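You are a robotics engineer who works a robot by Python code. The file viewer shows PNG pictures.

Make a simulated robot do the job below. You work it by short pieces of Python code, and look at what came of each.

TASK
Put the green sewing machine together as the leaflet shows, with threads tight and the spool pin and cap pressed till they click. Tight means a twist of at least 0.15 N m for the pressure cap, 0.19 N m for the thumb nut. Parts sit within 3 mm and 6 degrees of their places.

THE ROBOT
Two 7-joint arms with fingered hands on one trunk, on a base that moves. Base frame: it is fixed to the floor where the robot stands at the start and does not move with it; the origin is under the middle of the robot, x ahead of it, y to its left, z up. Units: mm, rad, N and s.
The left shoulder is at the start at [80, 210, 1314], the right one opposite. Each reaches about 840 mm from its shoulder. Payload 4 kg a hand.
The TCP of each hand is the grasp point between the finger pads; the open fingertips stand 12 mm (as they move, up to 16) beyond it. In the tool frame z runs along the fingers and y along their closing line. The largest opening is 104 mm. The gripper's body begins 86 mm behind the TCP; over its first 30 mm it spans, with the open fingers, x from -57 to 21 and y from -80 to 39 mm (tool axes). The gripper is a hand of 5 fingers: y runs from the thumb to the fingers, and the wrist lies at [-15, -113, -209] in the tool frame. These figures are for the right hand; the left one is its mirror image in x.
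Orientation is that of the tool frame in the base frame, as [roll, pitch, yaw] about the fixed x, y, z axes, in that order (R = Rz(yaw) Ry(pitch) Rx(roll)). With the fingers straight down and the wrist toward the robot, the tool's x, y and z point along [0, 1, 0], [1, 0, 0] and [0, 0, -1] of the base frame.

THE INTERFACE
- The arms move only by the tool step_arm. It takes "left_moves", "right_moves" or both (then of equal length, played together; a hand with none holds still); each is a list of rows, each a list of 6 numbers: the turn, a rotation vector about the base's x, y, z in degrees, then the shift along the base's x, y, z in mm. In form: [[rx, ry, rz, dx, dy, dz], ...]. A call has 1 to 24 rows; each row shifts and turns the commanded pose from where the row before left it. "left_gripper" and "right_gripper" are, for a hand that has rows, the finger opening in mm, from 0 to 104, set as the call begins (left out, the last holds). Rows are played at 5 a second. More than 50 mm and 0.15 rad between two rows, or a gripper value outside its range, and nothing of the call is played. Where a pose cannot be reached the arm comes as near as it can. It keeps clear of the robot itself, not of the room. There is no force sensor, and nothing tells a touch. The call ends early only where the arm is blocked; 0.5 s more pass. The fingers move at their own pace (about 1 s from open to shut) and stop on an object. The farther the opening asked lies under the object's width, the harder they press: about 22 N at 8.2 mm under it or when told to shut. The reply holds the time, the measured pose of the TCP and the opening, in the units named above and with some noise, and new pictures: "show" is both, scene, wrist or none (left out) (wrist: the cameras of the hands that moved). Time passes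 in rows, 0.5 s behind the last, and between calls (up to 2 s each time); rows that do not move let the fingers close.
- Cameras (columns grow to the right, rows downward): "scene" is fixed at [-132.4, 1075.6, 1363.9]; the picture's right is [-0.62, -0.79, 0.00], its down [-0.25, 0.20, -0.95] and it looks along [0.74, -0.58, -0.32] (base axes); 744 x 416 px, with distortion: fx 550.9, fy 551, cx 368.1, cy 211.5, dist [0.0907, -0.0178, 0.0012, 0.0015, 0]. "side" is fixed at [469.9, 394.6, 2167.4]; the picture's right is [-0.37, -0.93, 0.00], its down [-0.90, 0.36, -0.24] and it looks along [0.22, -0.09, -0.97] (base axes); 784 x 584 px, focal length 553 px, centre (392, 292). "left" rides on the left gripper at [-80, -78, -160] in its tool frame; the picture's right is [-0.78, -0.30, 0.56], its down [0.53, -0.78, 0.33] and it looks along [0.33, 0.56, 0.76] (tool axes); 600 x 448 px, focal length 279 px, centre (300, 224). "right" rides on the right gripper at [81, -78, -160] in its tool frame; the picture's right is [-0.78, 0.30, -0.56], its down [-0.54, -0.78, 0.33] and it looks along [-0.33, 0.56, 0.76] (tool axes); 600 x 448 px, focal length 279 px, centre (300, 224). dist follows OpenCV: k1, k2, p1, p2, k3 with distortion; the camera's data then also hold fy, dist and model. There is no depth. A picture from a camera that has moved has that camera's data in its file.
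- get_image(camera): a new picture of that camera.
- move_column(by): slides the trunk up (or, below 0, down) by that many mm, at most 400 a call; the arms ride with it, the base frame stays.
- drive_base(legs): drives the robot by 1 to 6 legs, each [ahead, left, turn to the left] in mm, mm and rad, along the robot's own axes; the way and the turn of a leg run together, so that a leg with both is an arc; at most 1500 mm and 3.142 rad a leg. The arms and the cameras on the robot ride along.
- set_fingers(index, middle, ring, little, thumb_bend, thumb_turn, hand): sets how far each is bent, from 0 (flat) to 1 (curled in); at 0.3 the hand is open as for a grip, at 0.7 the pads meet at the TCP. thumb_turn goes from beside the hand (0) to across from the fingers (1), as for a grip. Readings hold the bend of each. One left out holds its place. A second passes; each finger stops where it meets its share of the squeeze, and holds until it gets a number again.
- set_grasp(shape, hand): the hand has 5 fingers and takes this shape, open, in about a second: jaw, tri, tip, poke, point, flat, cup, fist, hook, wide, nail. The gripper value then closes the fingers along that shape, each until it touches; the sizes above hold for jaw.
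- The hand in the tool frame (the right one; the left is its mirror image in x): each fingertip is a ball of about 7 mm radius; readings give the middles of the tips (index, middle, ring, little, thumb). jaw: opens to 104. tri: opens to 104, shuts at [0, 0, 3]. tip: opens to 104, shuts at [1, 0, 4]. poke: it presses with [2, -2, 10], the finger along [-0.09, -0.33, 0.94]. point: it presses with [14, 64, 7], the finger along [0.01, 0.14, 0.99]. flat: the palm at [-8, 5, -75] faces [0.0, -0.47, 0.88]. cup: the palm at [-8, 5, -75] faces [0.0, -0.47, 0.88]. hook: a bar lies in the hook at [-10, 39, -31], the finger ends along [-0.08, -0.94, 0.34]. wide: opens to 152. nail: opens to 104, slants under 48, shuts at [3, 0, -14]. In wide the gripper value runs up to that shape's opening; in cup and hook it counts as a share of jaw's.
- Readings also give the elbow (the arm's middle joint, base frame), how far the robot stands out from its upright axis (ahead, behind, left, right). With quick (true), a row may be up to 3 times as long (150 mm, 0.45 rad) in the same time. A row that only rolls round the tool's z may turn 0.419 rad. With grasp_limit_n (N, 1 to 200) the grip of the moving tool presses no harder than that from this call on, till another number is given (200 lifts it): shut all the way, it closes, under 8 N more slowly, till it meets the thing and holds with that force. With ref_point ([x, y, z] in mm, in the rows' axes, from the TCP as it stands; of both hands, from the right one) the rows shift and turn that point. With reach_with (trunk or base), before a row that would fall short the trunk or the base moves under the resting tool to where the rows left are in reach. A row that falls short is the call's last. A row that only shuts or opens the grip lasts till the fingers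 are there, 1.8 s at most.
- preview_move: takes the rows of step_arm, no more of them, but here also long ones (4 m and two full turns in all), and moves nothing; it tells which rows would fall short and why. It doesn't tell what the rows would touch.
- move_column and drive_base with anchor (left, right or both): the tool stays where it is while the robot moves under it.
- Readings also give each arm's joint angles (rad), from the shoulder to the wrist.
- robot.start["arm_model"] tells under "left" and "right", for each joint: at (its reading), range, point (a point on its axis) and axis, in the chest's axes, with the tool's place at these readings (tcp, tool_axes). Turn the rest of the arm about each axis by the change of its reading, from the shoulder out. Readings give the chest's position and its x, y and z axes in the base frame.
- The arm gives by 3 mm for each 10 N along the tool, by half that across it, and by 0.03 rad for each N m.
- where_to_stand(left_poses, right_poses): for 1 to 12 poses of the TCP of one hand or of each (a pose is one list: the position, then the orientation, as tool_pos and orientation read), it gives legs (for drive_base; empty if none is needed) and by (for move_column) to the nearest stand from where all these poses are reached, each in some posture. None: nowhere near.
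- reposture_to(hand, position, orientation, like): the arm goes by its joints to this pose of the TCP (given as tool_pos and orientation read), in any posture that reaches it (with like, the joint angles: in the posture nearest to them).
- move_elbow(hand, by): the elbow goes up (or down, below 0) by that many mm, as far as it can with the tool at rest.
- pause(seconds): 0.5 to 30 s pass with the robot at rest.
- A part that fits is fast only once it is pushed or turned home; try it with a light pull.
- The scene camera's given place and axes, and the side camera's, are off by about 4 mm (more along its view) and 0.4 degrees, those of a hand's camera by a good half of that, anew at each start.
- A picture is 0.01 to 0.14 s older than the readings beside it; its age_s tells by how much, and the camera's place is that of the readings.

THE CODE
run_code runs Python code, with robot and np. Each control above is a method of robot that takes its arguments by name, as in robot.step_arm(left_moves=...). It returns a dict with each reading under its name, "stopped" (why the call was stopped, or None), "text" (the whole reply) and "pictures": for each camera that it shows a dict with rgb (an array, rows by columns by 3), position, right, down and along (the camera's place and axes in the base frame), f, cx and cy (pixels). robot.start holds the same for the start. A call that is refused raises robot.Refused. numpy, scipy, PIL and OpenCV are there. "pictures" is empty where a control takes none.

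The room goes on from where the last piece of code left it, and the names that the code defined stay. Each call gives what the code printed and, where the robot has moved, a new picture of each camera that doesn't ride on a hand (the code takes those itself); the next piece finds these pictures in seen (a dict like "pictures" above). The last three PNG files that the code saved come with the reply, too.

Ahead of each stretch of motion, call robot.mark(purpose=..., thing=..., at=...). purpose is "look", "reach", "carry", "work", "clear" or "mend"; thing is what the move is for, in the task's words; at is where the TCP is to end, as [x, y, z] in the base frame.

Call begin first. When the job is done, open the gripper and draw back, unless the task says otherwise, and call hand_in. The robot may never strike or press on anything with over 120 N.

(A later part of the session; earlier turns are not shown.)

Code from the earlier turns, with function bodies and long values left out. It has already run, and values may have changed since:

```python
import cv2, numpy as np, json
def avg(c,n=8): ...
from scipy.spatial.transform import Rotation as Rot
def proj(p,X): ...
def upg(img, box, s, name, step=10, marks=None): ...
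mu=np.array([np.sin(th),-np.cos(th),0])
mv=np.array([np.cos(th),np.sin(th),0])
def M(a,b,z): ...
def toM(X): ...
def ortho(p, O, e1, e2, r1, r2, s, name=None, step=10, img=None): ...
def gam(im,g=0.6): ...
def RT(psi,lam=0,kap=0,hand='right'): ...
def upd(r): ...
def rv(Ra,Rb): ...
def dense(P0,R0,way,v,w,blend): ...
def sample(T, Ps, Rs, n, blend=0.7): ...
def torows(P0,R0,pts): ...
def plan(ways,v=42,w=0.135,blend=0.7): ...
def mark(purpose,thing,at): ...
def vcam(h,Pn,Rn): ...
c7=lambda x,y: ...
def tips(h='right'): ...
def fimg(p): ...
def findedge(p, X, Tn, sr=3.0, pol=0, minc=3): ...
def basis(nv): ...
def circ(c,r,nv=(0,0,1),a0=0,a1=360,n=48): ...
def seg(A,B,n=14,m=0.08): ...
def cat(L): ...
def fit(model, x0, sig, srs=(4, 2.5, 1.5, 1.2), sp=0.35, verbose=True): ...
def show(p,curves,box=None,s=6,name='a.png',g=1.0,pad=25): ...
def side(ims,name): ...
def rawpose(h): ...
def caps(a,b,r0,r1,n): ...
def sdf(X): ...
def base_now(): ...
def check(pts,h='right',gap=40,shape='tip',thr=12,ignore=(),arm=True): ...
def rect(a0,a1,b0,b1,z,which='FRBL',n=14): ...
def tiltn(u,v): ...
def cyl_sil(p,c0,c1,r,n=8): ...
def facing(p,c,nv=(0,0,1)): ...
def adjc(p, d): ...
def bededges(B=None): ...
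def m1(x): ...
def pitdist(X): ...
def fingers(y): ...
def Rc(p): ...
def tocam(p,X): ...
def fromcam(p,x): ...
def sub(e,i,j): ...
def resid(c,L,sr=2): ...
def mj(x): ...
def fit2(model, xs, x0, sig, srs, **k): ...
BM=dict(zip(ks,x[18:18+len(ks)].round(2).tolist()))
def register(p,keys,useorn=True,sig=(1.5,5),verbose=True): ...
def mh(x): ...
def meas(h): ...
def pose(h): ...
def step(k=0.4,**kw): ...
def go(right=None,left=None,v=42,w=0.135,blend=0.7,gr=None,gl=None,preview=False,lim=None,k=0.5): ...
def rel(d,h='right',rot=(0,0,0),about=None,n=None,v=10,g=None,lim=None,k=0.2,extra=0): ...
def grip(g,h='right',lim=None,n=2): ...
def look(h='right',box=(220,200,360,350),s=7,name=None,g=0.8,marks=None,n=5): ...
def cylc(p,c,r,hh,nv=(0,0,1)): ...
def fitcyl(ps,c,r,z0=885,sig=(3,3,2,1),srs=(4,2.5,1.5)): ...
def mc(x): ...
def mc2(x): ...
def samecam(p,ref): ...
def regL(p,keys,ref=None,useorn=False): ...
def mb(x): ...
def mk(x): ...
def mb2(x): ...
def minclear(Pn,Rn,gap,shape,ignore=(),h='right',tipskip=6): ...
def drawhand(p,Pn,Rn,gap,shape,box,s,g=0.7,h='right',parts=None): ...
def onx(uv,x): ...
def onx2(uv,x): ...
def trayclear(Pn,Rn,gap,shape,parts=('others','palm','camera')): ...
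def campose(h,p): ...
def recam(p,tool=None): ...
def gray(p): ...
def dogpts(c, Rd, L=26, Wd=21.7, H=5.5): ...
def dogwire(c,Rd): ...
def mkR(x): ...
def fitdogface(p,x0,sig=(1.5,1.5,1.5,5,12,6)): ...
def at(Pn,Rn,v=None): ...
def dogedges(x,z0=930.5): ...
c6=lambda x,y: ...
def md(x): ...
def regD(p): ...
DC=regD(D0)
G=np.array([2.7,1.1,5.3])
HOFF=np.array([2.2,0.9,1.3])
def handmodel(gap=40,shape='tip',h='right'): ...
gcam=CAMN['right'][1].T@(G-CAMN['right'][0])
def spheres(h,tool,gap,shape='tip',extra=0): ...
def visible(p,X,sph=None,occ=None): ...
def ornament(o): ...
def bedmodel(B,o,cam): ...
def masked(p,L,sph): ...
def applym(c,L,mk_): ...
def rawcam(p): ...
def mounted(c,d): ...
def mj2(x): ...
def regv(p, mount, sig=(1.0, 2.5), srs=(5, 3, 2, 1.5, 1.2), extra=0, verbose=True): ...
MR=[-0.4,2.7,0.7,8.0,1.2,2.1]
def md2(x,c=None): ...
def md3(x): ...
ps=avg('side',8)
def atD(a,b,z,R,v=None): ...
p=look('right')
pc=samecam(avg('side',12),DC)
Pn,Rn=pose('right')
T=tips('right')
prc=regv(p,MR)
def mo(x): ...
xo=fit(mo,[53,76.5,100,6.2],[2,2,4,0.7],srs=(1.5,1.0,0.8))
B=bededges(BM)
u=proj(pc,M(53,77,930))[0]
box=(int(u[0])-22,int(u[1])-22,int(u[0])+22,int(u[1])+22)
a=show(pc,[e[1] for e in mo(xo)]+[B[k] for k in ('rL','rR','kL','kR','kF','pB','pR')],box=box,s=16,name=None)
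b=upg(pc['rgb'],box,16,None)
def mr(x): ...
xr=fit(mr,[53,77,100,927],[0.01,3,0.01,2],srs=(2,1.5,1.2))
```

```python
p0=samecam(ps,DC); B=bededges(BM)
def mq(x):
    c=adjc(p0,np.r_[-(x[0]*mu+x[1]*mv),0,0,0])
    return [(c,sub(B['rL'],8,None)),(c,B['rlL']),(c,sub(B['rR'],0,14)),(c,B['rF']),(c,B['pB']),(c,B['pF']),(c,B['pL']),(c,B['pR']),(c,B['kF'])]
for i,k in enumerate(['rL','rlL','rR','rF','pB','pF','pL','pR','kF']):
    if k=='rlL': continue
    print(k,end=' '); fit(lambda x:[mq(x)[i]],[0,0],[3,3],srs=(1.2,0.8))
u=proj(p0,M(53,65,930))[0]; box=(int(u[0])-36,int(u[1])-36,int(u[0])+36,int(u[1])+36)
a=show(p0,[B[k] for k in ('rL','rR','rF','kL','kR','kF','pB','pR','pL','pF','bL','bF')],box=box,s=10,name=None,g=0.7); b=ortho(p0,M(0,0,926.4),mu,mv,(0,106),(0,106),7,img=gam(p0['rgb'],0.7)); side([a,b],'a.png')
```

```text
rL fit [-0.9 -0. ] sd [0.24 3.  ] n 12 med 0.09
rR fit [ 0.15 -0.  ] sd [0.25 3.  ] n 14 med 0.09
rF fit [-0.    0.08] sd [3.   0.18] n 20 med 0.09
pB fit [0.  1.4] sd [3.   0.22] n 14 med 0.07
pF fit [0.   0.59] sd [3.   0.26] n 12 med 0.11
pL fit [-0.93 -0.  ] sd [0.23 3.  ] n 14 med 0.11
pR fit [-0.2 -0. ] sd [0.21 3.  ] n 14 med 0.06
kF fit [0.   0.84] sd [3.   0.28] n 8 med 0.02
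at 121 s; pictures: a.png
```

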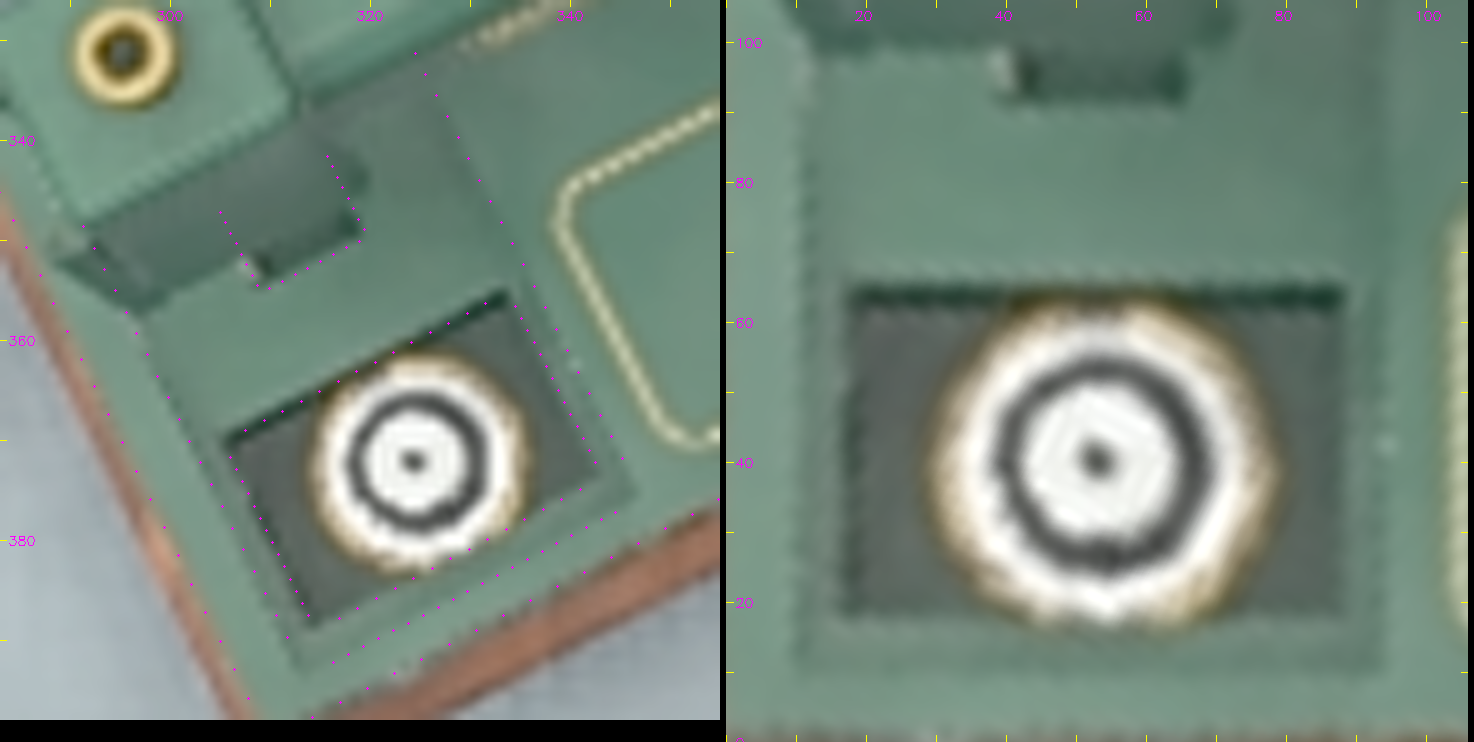

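```python
Pn,Rn=pose('right'); ab=M(53,76.6,927)-Pn
r=rel([0,0,1.0],n=1,k=0) if False else None
rows=[]
d1=-0.4*mu+25.4*mv
# lift a little, shift and square, then down
P_=[np.zeros(3),0.25*d1+[0,0,1.2],0.7*d1+[0,0,1.2],d1+[0,0,1.0],d1+[0,0,0.3],d1+[0,0,-1.2],d1+[0,0,-2.5]]; A_=[0,-1.2,-2.6,-3.3,-3.3,-3.3,-3.3]
Q=[q+ab-Rot.from_euler('z',a_,degrees=True).apply(ab) for q,a_ in zip(P_,A_)]
rows=[[0,0,float(A_[i+1]-A_[i]),*map(float,Q[i+1]-Q[i])] for i in range(len(Q)-1)]
r=step(k=0,right_moves=rows); print(step.dev.round(1),r['right_finger_gap'],tips('right')[[0,4]])
pl=look('left'); p2=look('right')
a=upg(gam(p['rgb'],0.6),(255,235,315,310),8,None); b=upg(gam(p2['rgb'],0.6),(255,235,315,310),8,None); c=upg(gam(pl['rgb'],0.7),(390,120,460,200),7,None)
side([a,b,c],'a.png')
```

```text
[-0.7  2.2  3.9] 16.8 [[ -0.5  15.    3.6]
 [ -0.1 -14.5   2.9]]
at 122 s; pictures: scene, side, a.png
```

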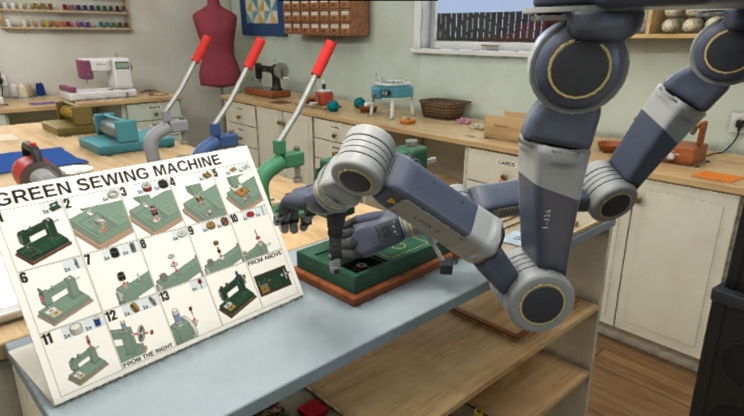

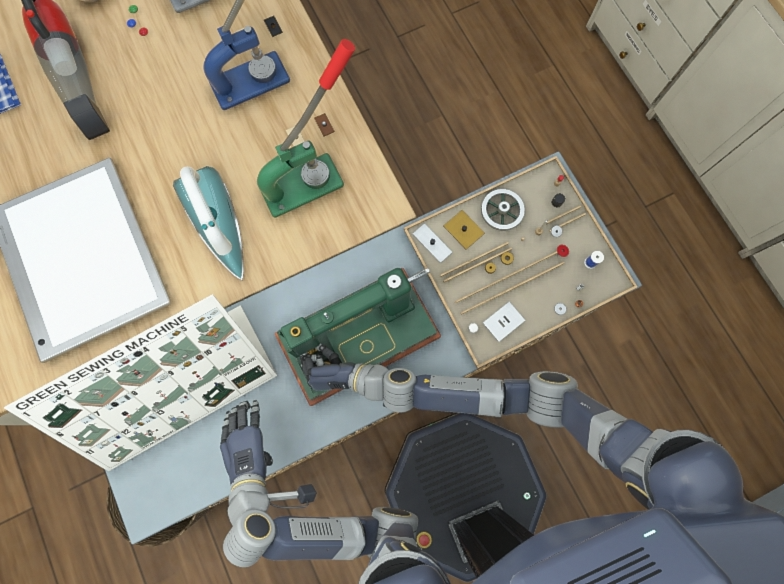

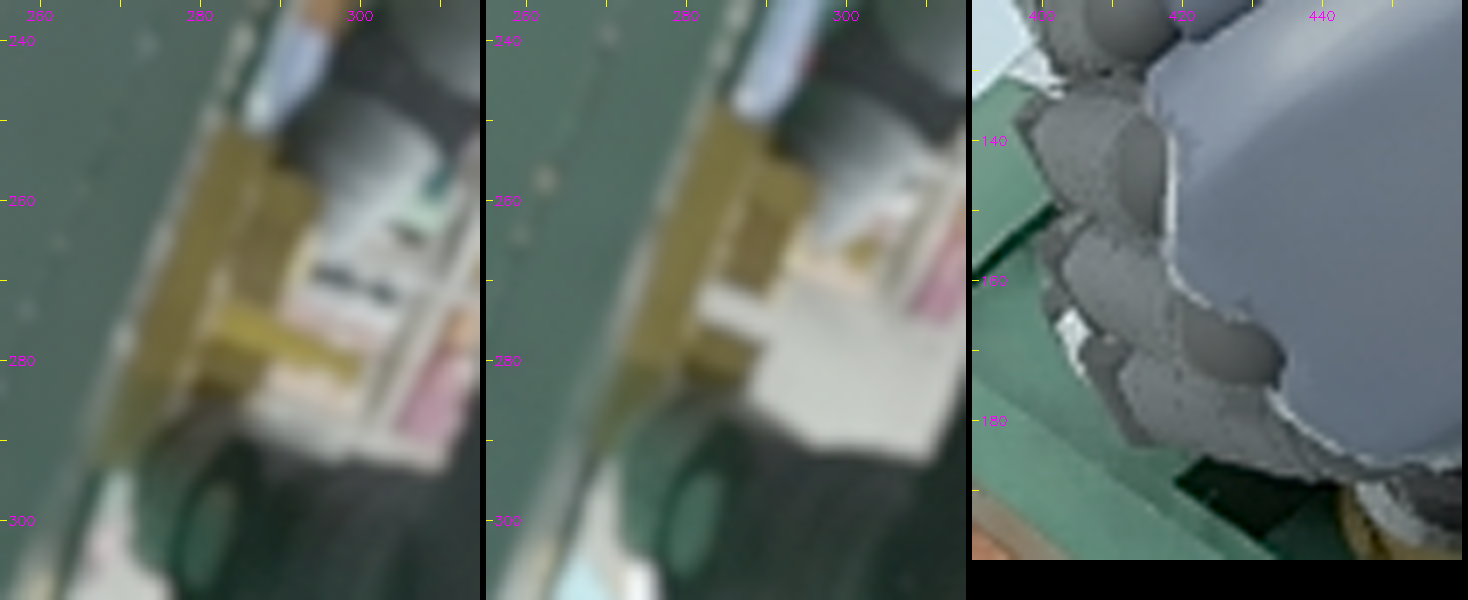

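```python
ms=[campose('right',robot.get_image(camera='right')['pictures']['right']) for i in range(12)]
Pn,Rn=pose('right'); dd=np.array([m[0] for m in ms])-Pn; print(dd.mean(0).round(2),dd.std(0).round(2),np.degrees(np.mean([rv(Rn,m[1]) for m in ms],0)).round(2)); print(rawpose('right')[0]-Pn, step.rdev)
def mf(c): 
    return [(c,B['bV'],0),(c,seg(M(BM['a0'],BM['b0'],BM['zb']),M(100,BM['b0'],BM['zb']),20,0.02),0),(c,seg(M(BM['a0'],BM['b0'],930.5),M(BM['a0'],30,930.5),8),0)]
a=show(adjc(p,mounted(p,np.array(MR))),[e[1] for e in mf(p)],box=(140,60,400,400),s=3,name=None,g=0.6); b=show(adjc(p2,mounted(p2,np.array(MR))),[e[1] for e in mf(p2)],box=(140,60,400,400),s=3,name=None,g=0.6); side([a,b],'a.png')
pc2=samecam(avg('side',12),DC); a=ortho(pc2,M(0,0,935),mu,mv,(10,100),(40,130),8); b=upg(gam(pl['rgb'],0.7),(360,80,500,220),5,None); side([a,b],'b.png')
```

```text
[-0.34  2.06  2.98] [0. 0. 0.] [ 0.35 -0.23  0.4 ]
[-1.142  2.303  4.804] [ 0.351 -0.177  0.42 ]
at 122 s; pictures: a.png, b.png
```

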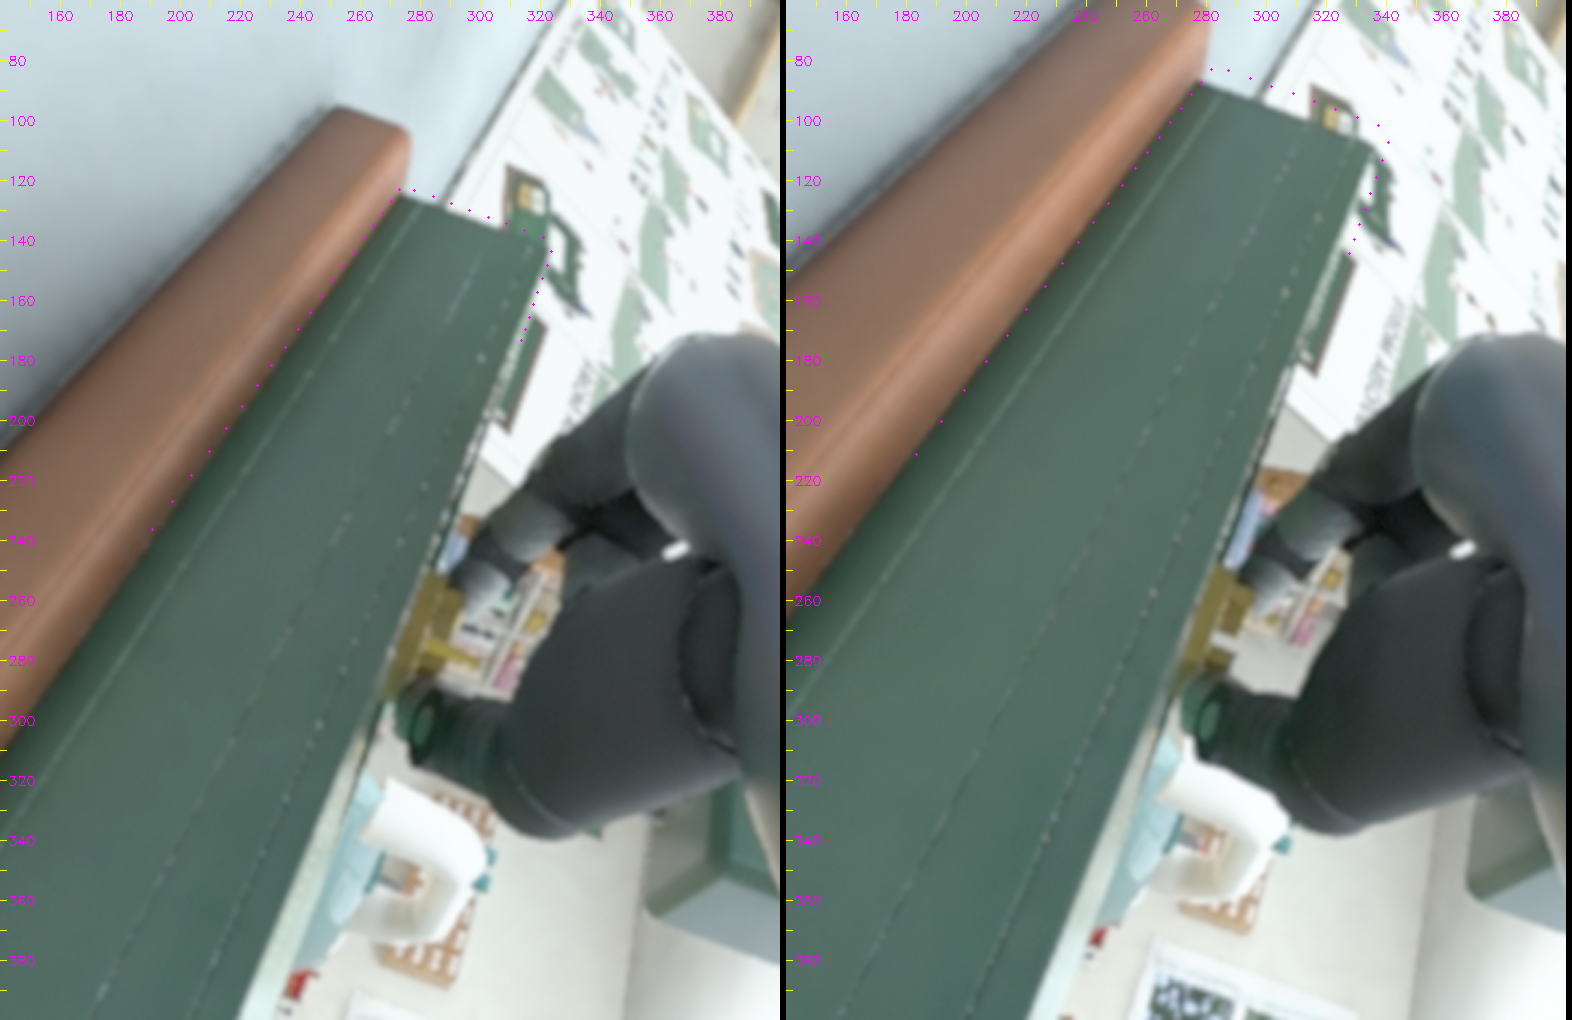

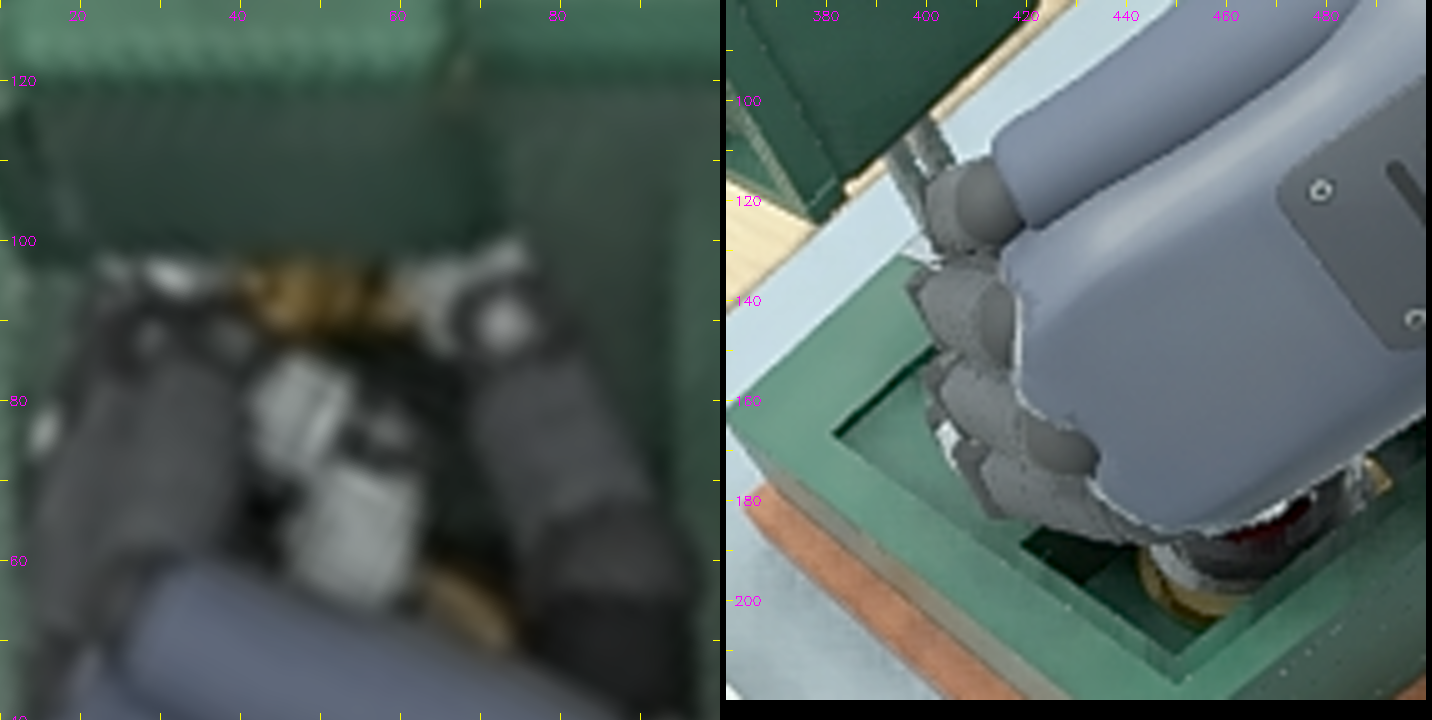

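```python
mark('carry','feed dog',pose('right')[0]+[2,0,0])
r=step(k=0,right_moves=[[0,0,0,0,0,3.5],[0,0,0,*map(float,1.5*mv+0.5*mu)]]); print(step.dev.round(1),step.rdev.round(2),r['right_finger_gap'],tips('right')[[0,4]])
p3=look('right'); pc3=samecam(avg('side',12),DC)
a=ortho(pc3,M(0,0,933),mu,mv,(25,80),(70,110),12); b=upg(gam(p2['rgb'],0.6),(255,235,315,310),7,None); c=upg(gam(p3['rgb'],0.6),(255,235,315,310),7,None); side([a,b,c],'a.png')
```

```text
[-0.3  1.4  1.2] [0.17 0.14 0.32] 16.8 [[ -0.5  15.    3.6]
 [ -0.1 -14.5   2.9]]
at 123 s; pictures: scene, side, a.png
```

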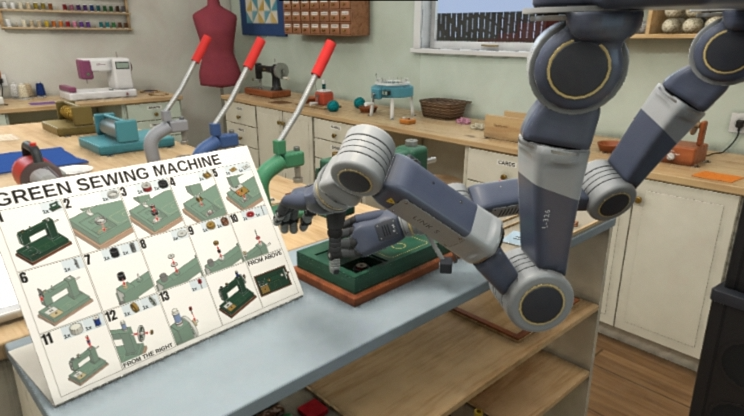

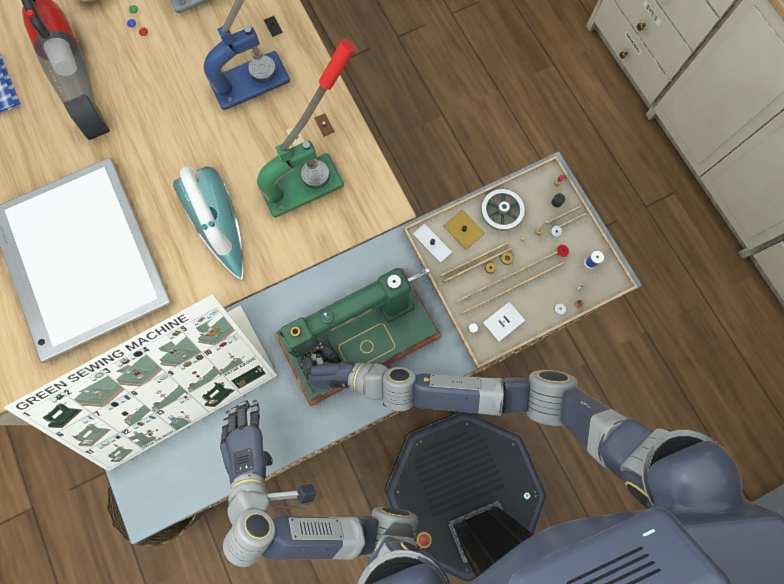

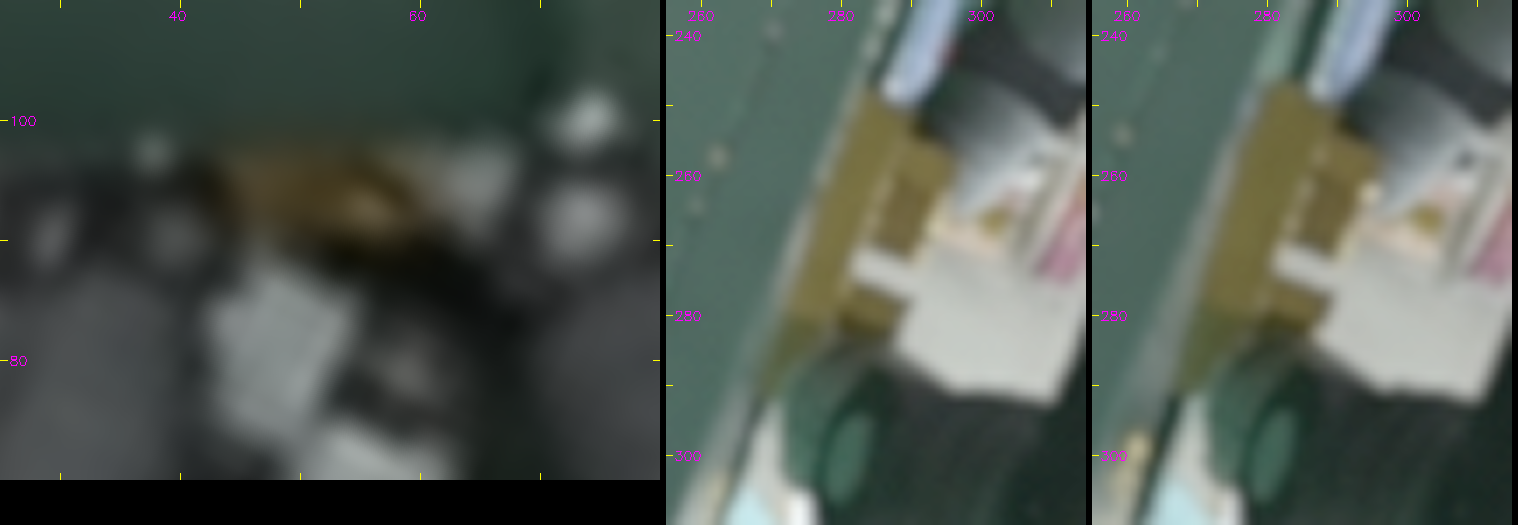

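```python
def regfront(p,sr=(6,3,2,1.5),rs=0.7):
    c0=rawcam(p); c0=adjc(c0,mounted(c0,np.array(MR)))
    def m(x):
        c=adjc(c0,x); cm=toM(c0['position'])
        return [(c,B['bV'],0),(c,seg(M(BM['a0'],BM['b0'],BM['zb']),M(110,BM['b0'],BM['zb']),24,0.02),0),(c,seg(M(BM['a0'],BM['b0'],930.5),M(BM['a0'],25,930.5),8),0),(c,seg(M(BM['a0'],150,930.5),M(BM['a0'],168,930.5),4),0),(c,seg(M(40,BM['b1'],930.5),M(95,BM['b1'],930.5),10),0)]
    z=np.zeros(6); x=fit2(m,z,z,[2,2,2,rs,rs,rs],sr); c=adjc(c0,x); c['curves']=[e[1] for e in m(x)]
    print('reg',x.round(2),fit2.info,'pinch',toM(fromcam(c,gcam)).round(2),'EST',toM(p['tool'][0]+p['tool'][1]@G).round(2)); return c
cs=[regfront(q) for q in (p,p2,p3)]
side([show(c,c['curves'],box=(200,60,360,400),s=3,name=None,g=0.6) for c in cs],'a.png')
side([upg(gam(c['rgb'],0.7),(260,238,302,302),12,None) for c in cs],'b.png')
```

```text
reg [-3.43 -2.84  0.35  0.67 -0.15 -0.26] (51, 0.22) pinch [ 55.04  72.12 939.53] EST [ 52.3   73.76 938.77]
reg [-3.04 -1.61 -0.56  1.5   0.41 -0.58] (51, 0.23) pinch [ 51.22  97.45 938.99] EST [ 51.73  99.21 936.27]
reg [-3.06 -3.85 -1.1   1.31 -0.55 -0.67] (50, 0.24) pinch [ 54.7   97.75 940.17] EST [ 52.23 100.71 939.77]
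at 123 s; pictures: a.png, b.png
```

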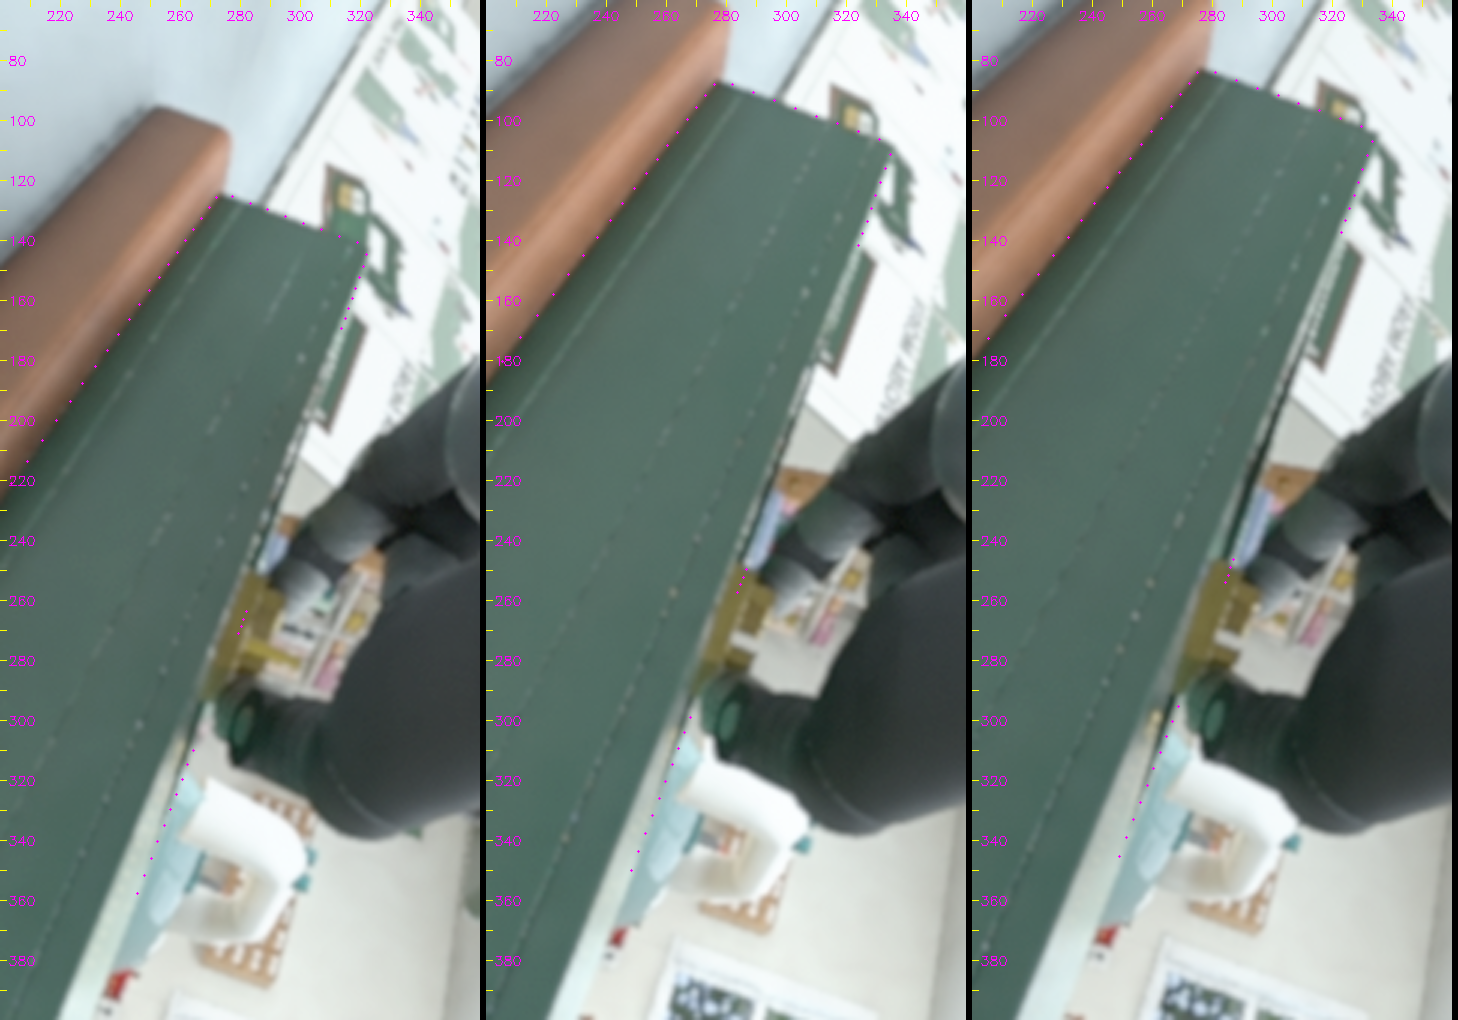

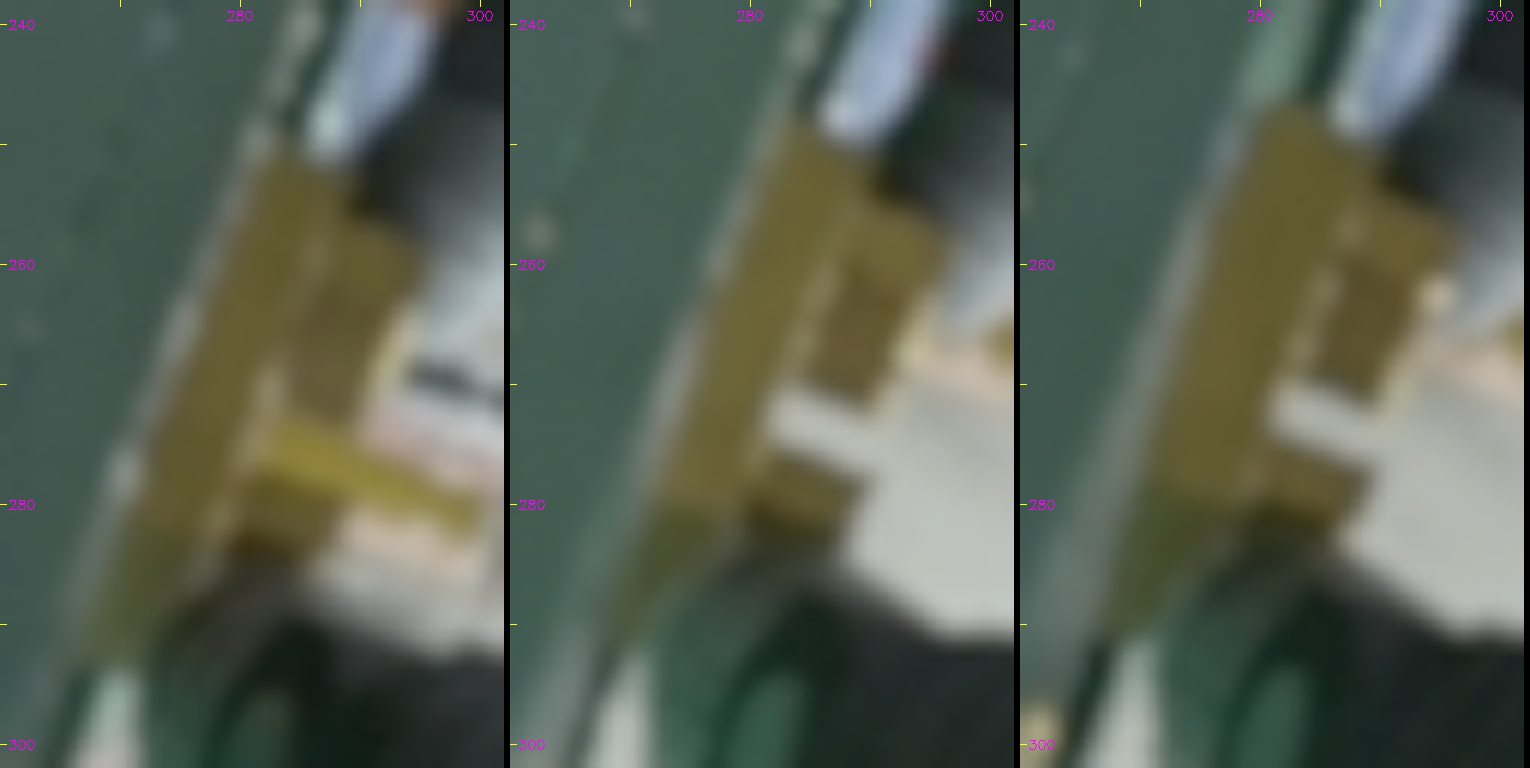

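```python
r=step(k=0,right_moves=[[0,0,0,*map(float,1.2*mv+2.1*mu)],[0]*6,[0,0,0,0,0,-1.5],[0,0,0,0,0,-1.5]]); print(step.dev.round(1),step.rdev.round(2),r['right_finger_gap'],tips('right')[[0,4]])
p4=look('right'); pc4=samecam(avg('side',12),DC); c4=regfront(p4)
a=ortho(pc4,M(0,0,933),mu,mv,(25,80),(70,110),10,img=gam(pc4['rgb'],0.7)); b=upg(gam(p3['rgb'],0.7),(260,238,302,302),10,None); c=upg(gam(p4['rgb'],0.7),(260,238,302,302),10,None); side([a,b,c],'a.png')
```

```text
[-1.2  1.2  3.1] [0.37 0.02 0.36] 17.1 [[ -0.5  15.    3.6]
 [  2.  -15.    3.9]]
reg [-2.62 -1.31 -0.86  1.14  0.23 -0.41] (51, 0.2) pinch [ 54.29  99.86 938.94] EST [ 54.33 101.91 936.77]
at 124 s; pictures: scene, side, a.png
```

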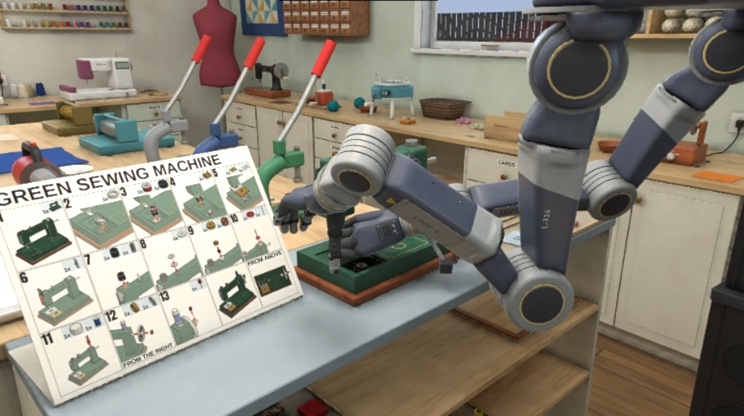

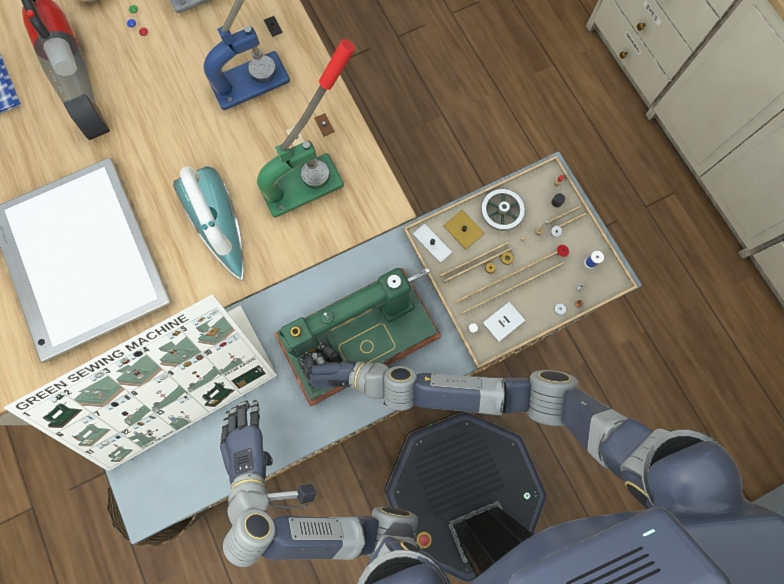

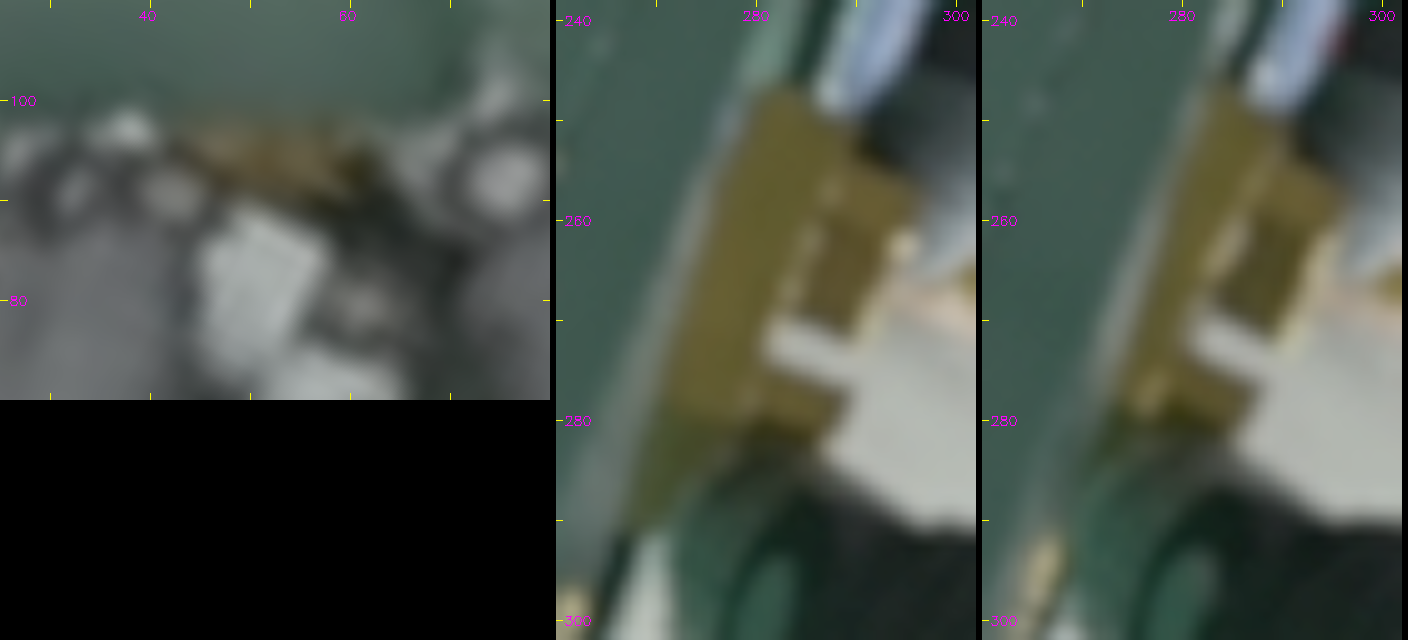

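```python
r=step(k=0,right_moves=[[0,0,0,*map(float,0.8*mu+[0,0,0.3])],[0,0,0,*map(float,0.9*mu)]]); print(step.dev.round(1),step.rdev.round(2),r['right_finger_gap'],tips('right')[[0,4]])
p5=look('right'); c5=regfront(p5)
b=upg(gam(p4['rgb'],0.7),(260,238,302,302),10,None); c=upg(gam(p5['rgb'],0.7),(260,238,302,302),10,None); side([b,c],'a.png')
```

```text
[-1.3  1.3  2.1] [0.37 0.07 0.36] 17.2 [[  0.6  16.4   3.5]
 [  2.  -15.    3.9]]
reg [-1.31 -1.87 -0.39  1.27 -0.02 -0.56] (53, 0.24) pinch [ 55.65  99.92 938.71] EST [ 56.03 101.91 937.07]
at 124 s; pictures: scene, side, a.png
```

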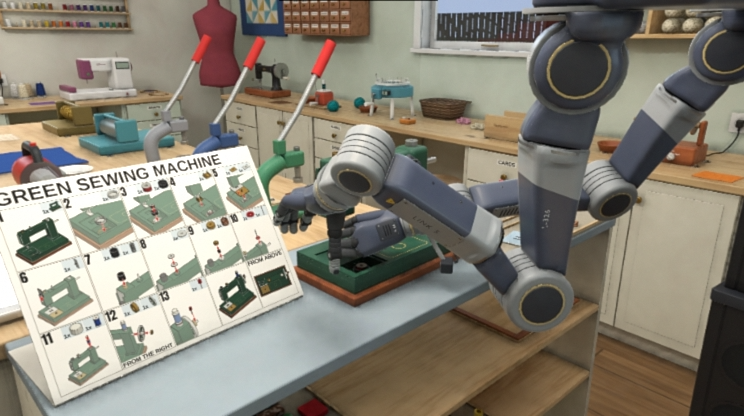

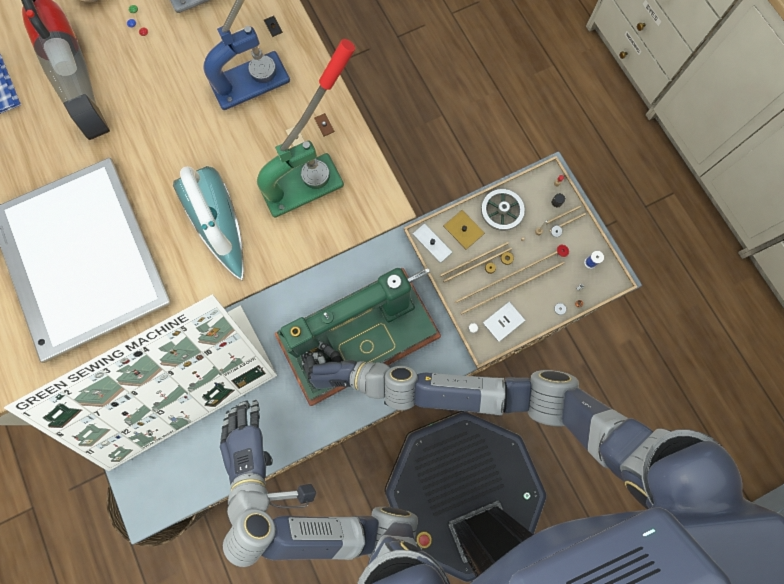

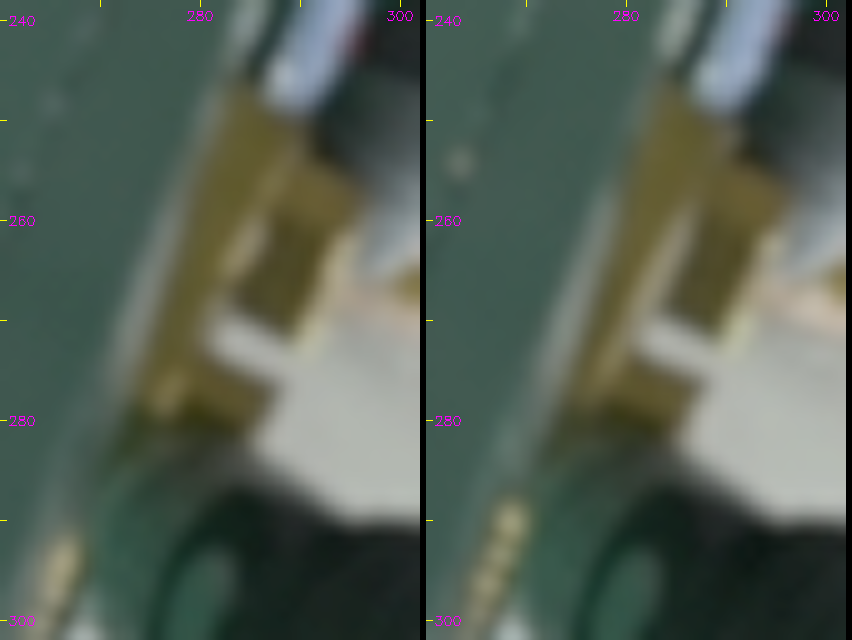

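```python
r=step(k=0,right_moves=[[0,0,0,*map(float,0.8*mu+[0,0,0.3])],[0,0,0,*map(float,0.8*mu)]]); print(step.dev.round(1),step.rdev.round(2),r['right_finger_gap'],tips('right')[[0,4]])
p6=look('right'); c6=regfront(p6)
b=upg(gam(p5['rgb'],0.7),(260,238,302,302),10,None); c=upg(gam(p6['rgb'],0.7),(260,238,302,302),10,None); side([b,c],'a.png')
```

```text
[-2.5  2.6 -1.9] [-0.15 -0.1   0.01] 15.7 [[  0.6  16.4   3.5]
 [ -0.2 -13.8   1.8]]
reg [-0.59 -1.17 -1.03  1.66  1.41 -0.66] (53, 0.26) pinch [ 55.23 100.04 934.28] EST [ 57.63 101.91 937.37]
at 125 s; pictures: scene, side, a.png
```

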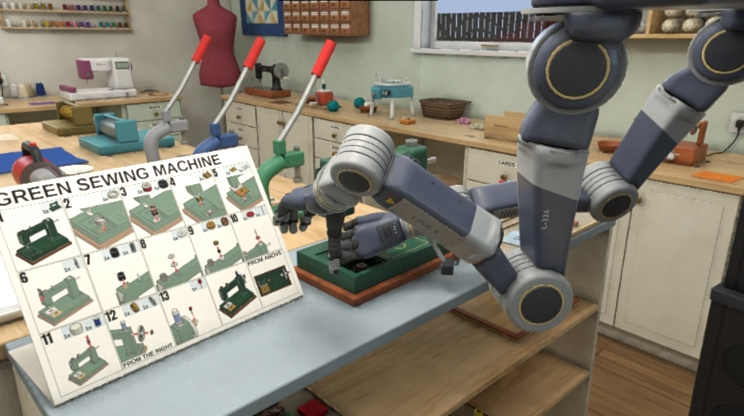

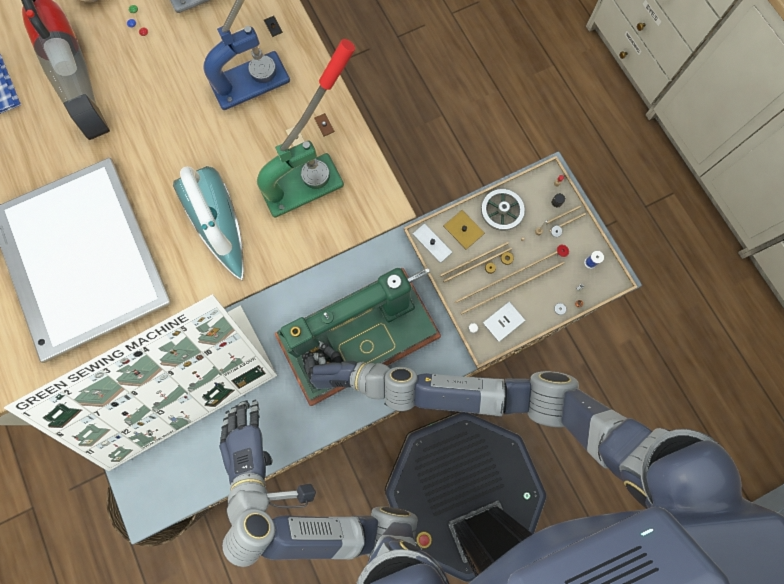

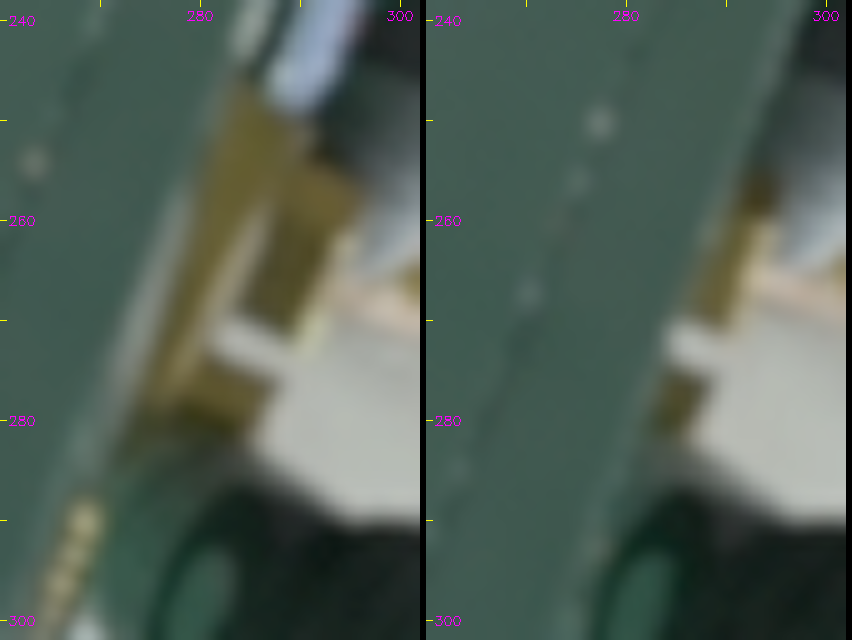

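```python
Pn,Rn=pose('right')
way=[(Pn+[0,0,2]-1.5*mu,Rn,4),(Pn+[0,0,5]-14*mv-1.5*mu,Rn,12),(Pn+[0,0,22]-45*mv+10*mu,RT(100,58),25),(Pn+[0,0,50]-70*mv+75*mu,RT(100,45),40)]
check(plan({'right':way})['right'],'right',34,'tip',6)
mark('clear','feed dog',way[-1][0])
r=grip(34,n=2)
r=go(right=way)
pl=look('left'); upg(gam(pl['rgb'],0.7),(370,110,510,220),9,'a.png');
```

```text
clear 7 ikerr 0.0 {'index/bed': (np.float64(0.4), 0), 'thumb/bed': (np.float64(0.0), 0), 'others/head': (np.float64(2.9), 0), 'others/foot': (np.float64(3.7), 0), 'others/bars': (np.float64(2.8), 0), 'others/rails': (np.float64(4.5), 1)} [ 0.06  0.54 -1.1   1.61  0.35 -0.88 -0.86]
gap 35.2 tips [-0.7, 23.7, 3.2] [0.3, -24.4, 3.1] dev [-1.4  0.7 -1.7]
right n 7 at [630.3 415.2 991.5] err [-1.1  0.2 -0.5] [ 0.1  -0.01  0.02] gap 35.2 q [ 0.05  0.53 -1.08  1.62  0.35 -0.89 -0.87] elb [ 395.   19. 1051.]
at 129 s; pictures: scene, side, a.png
```

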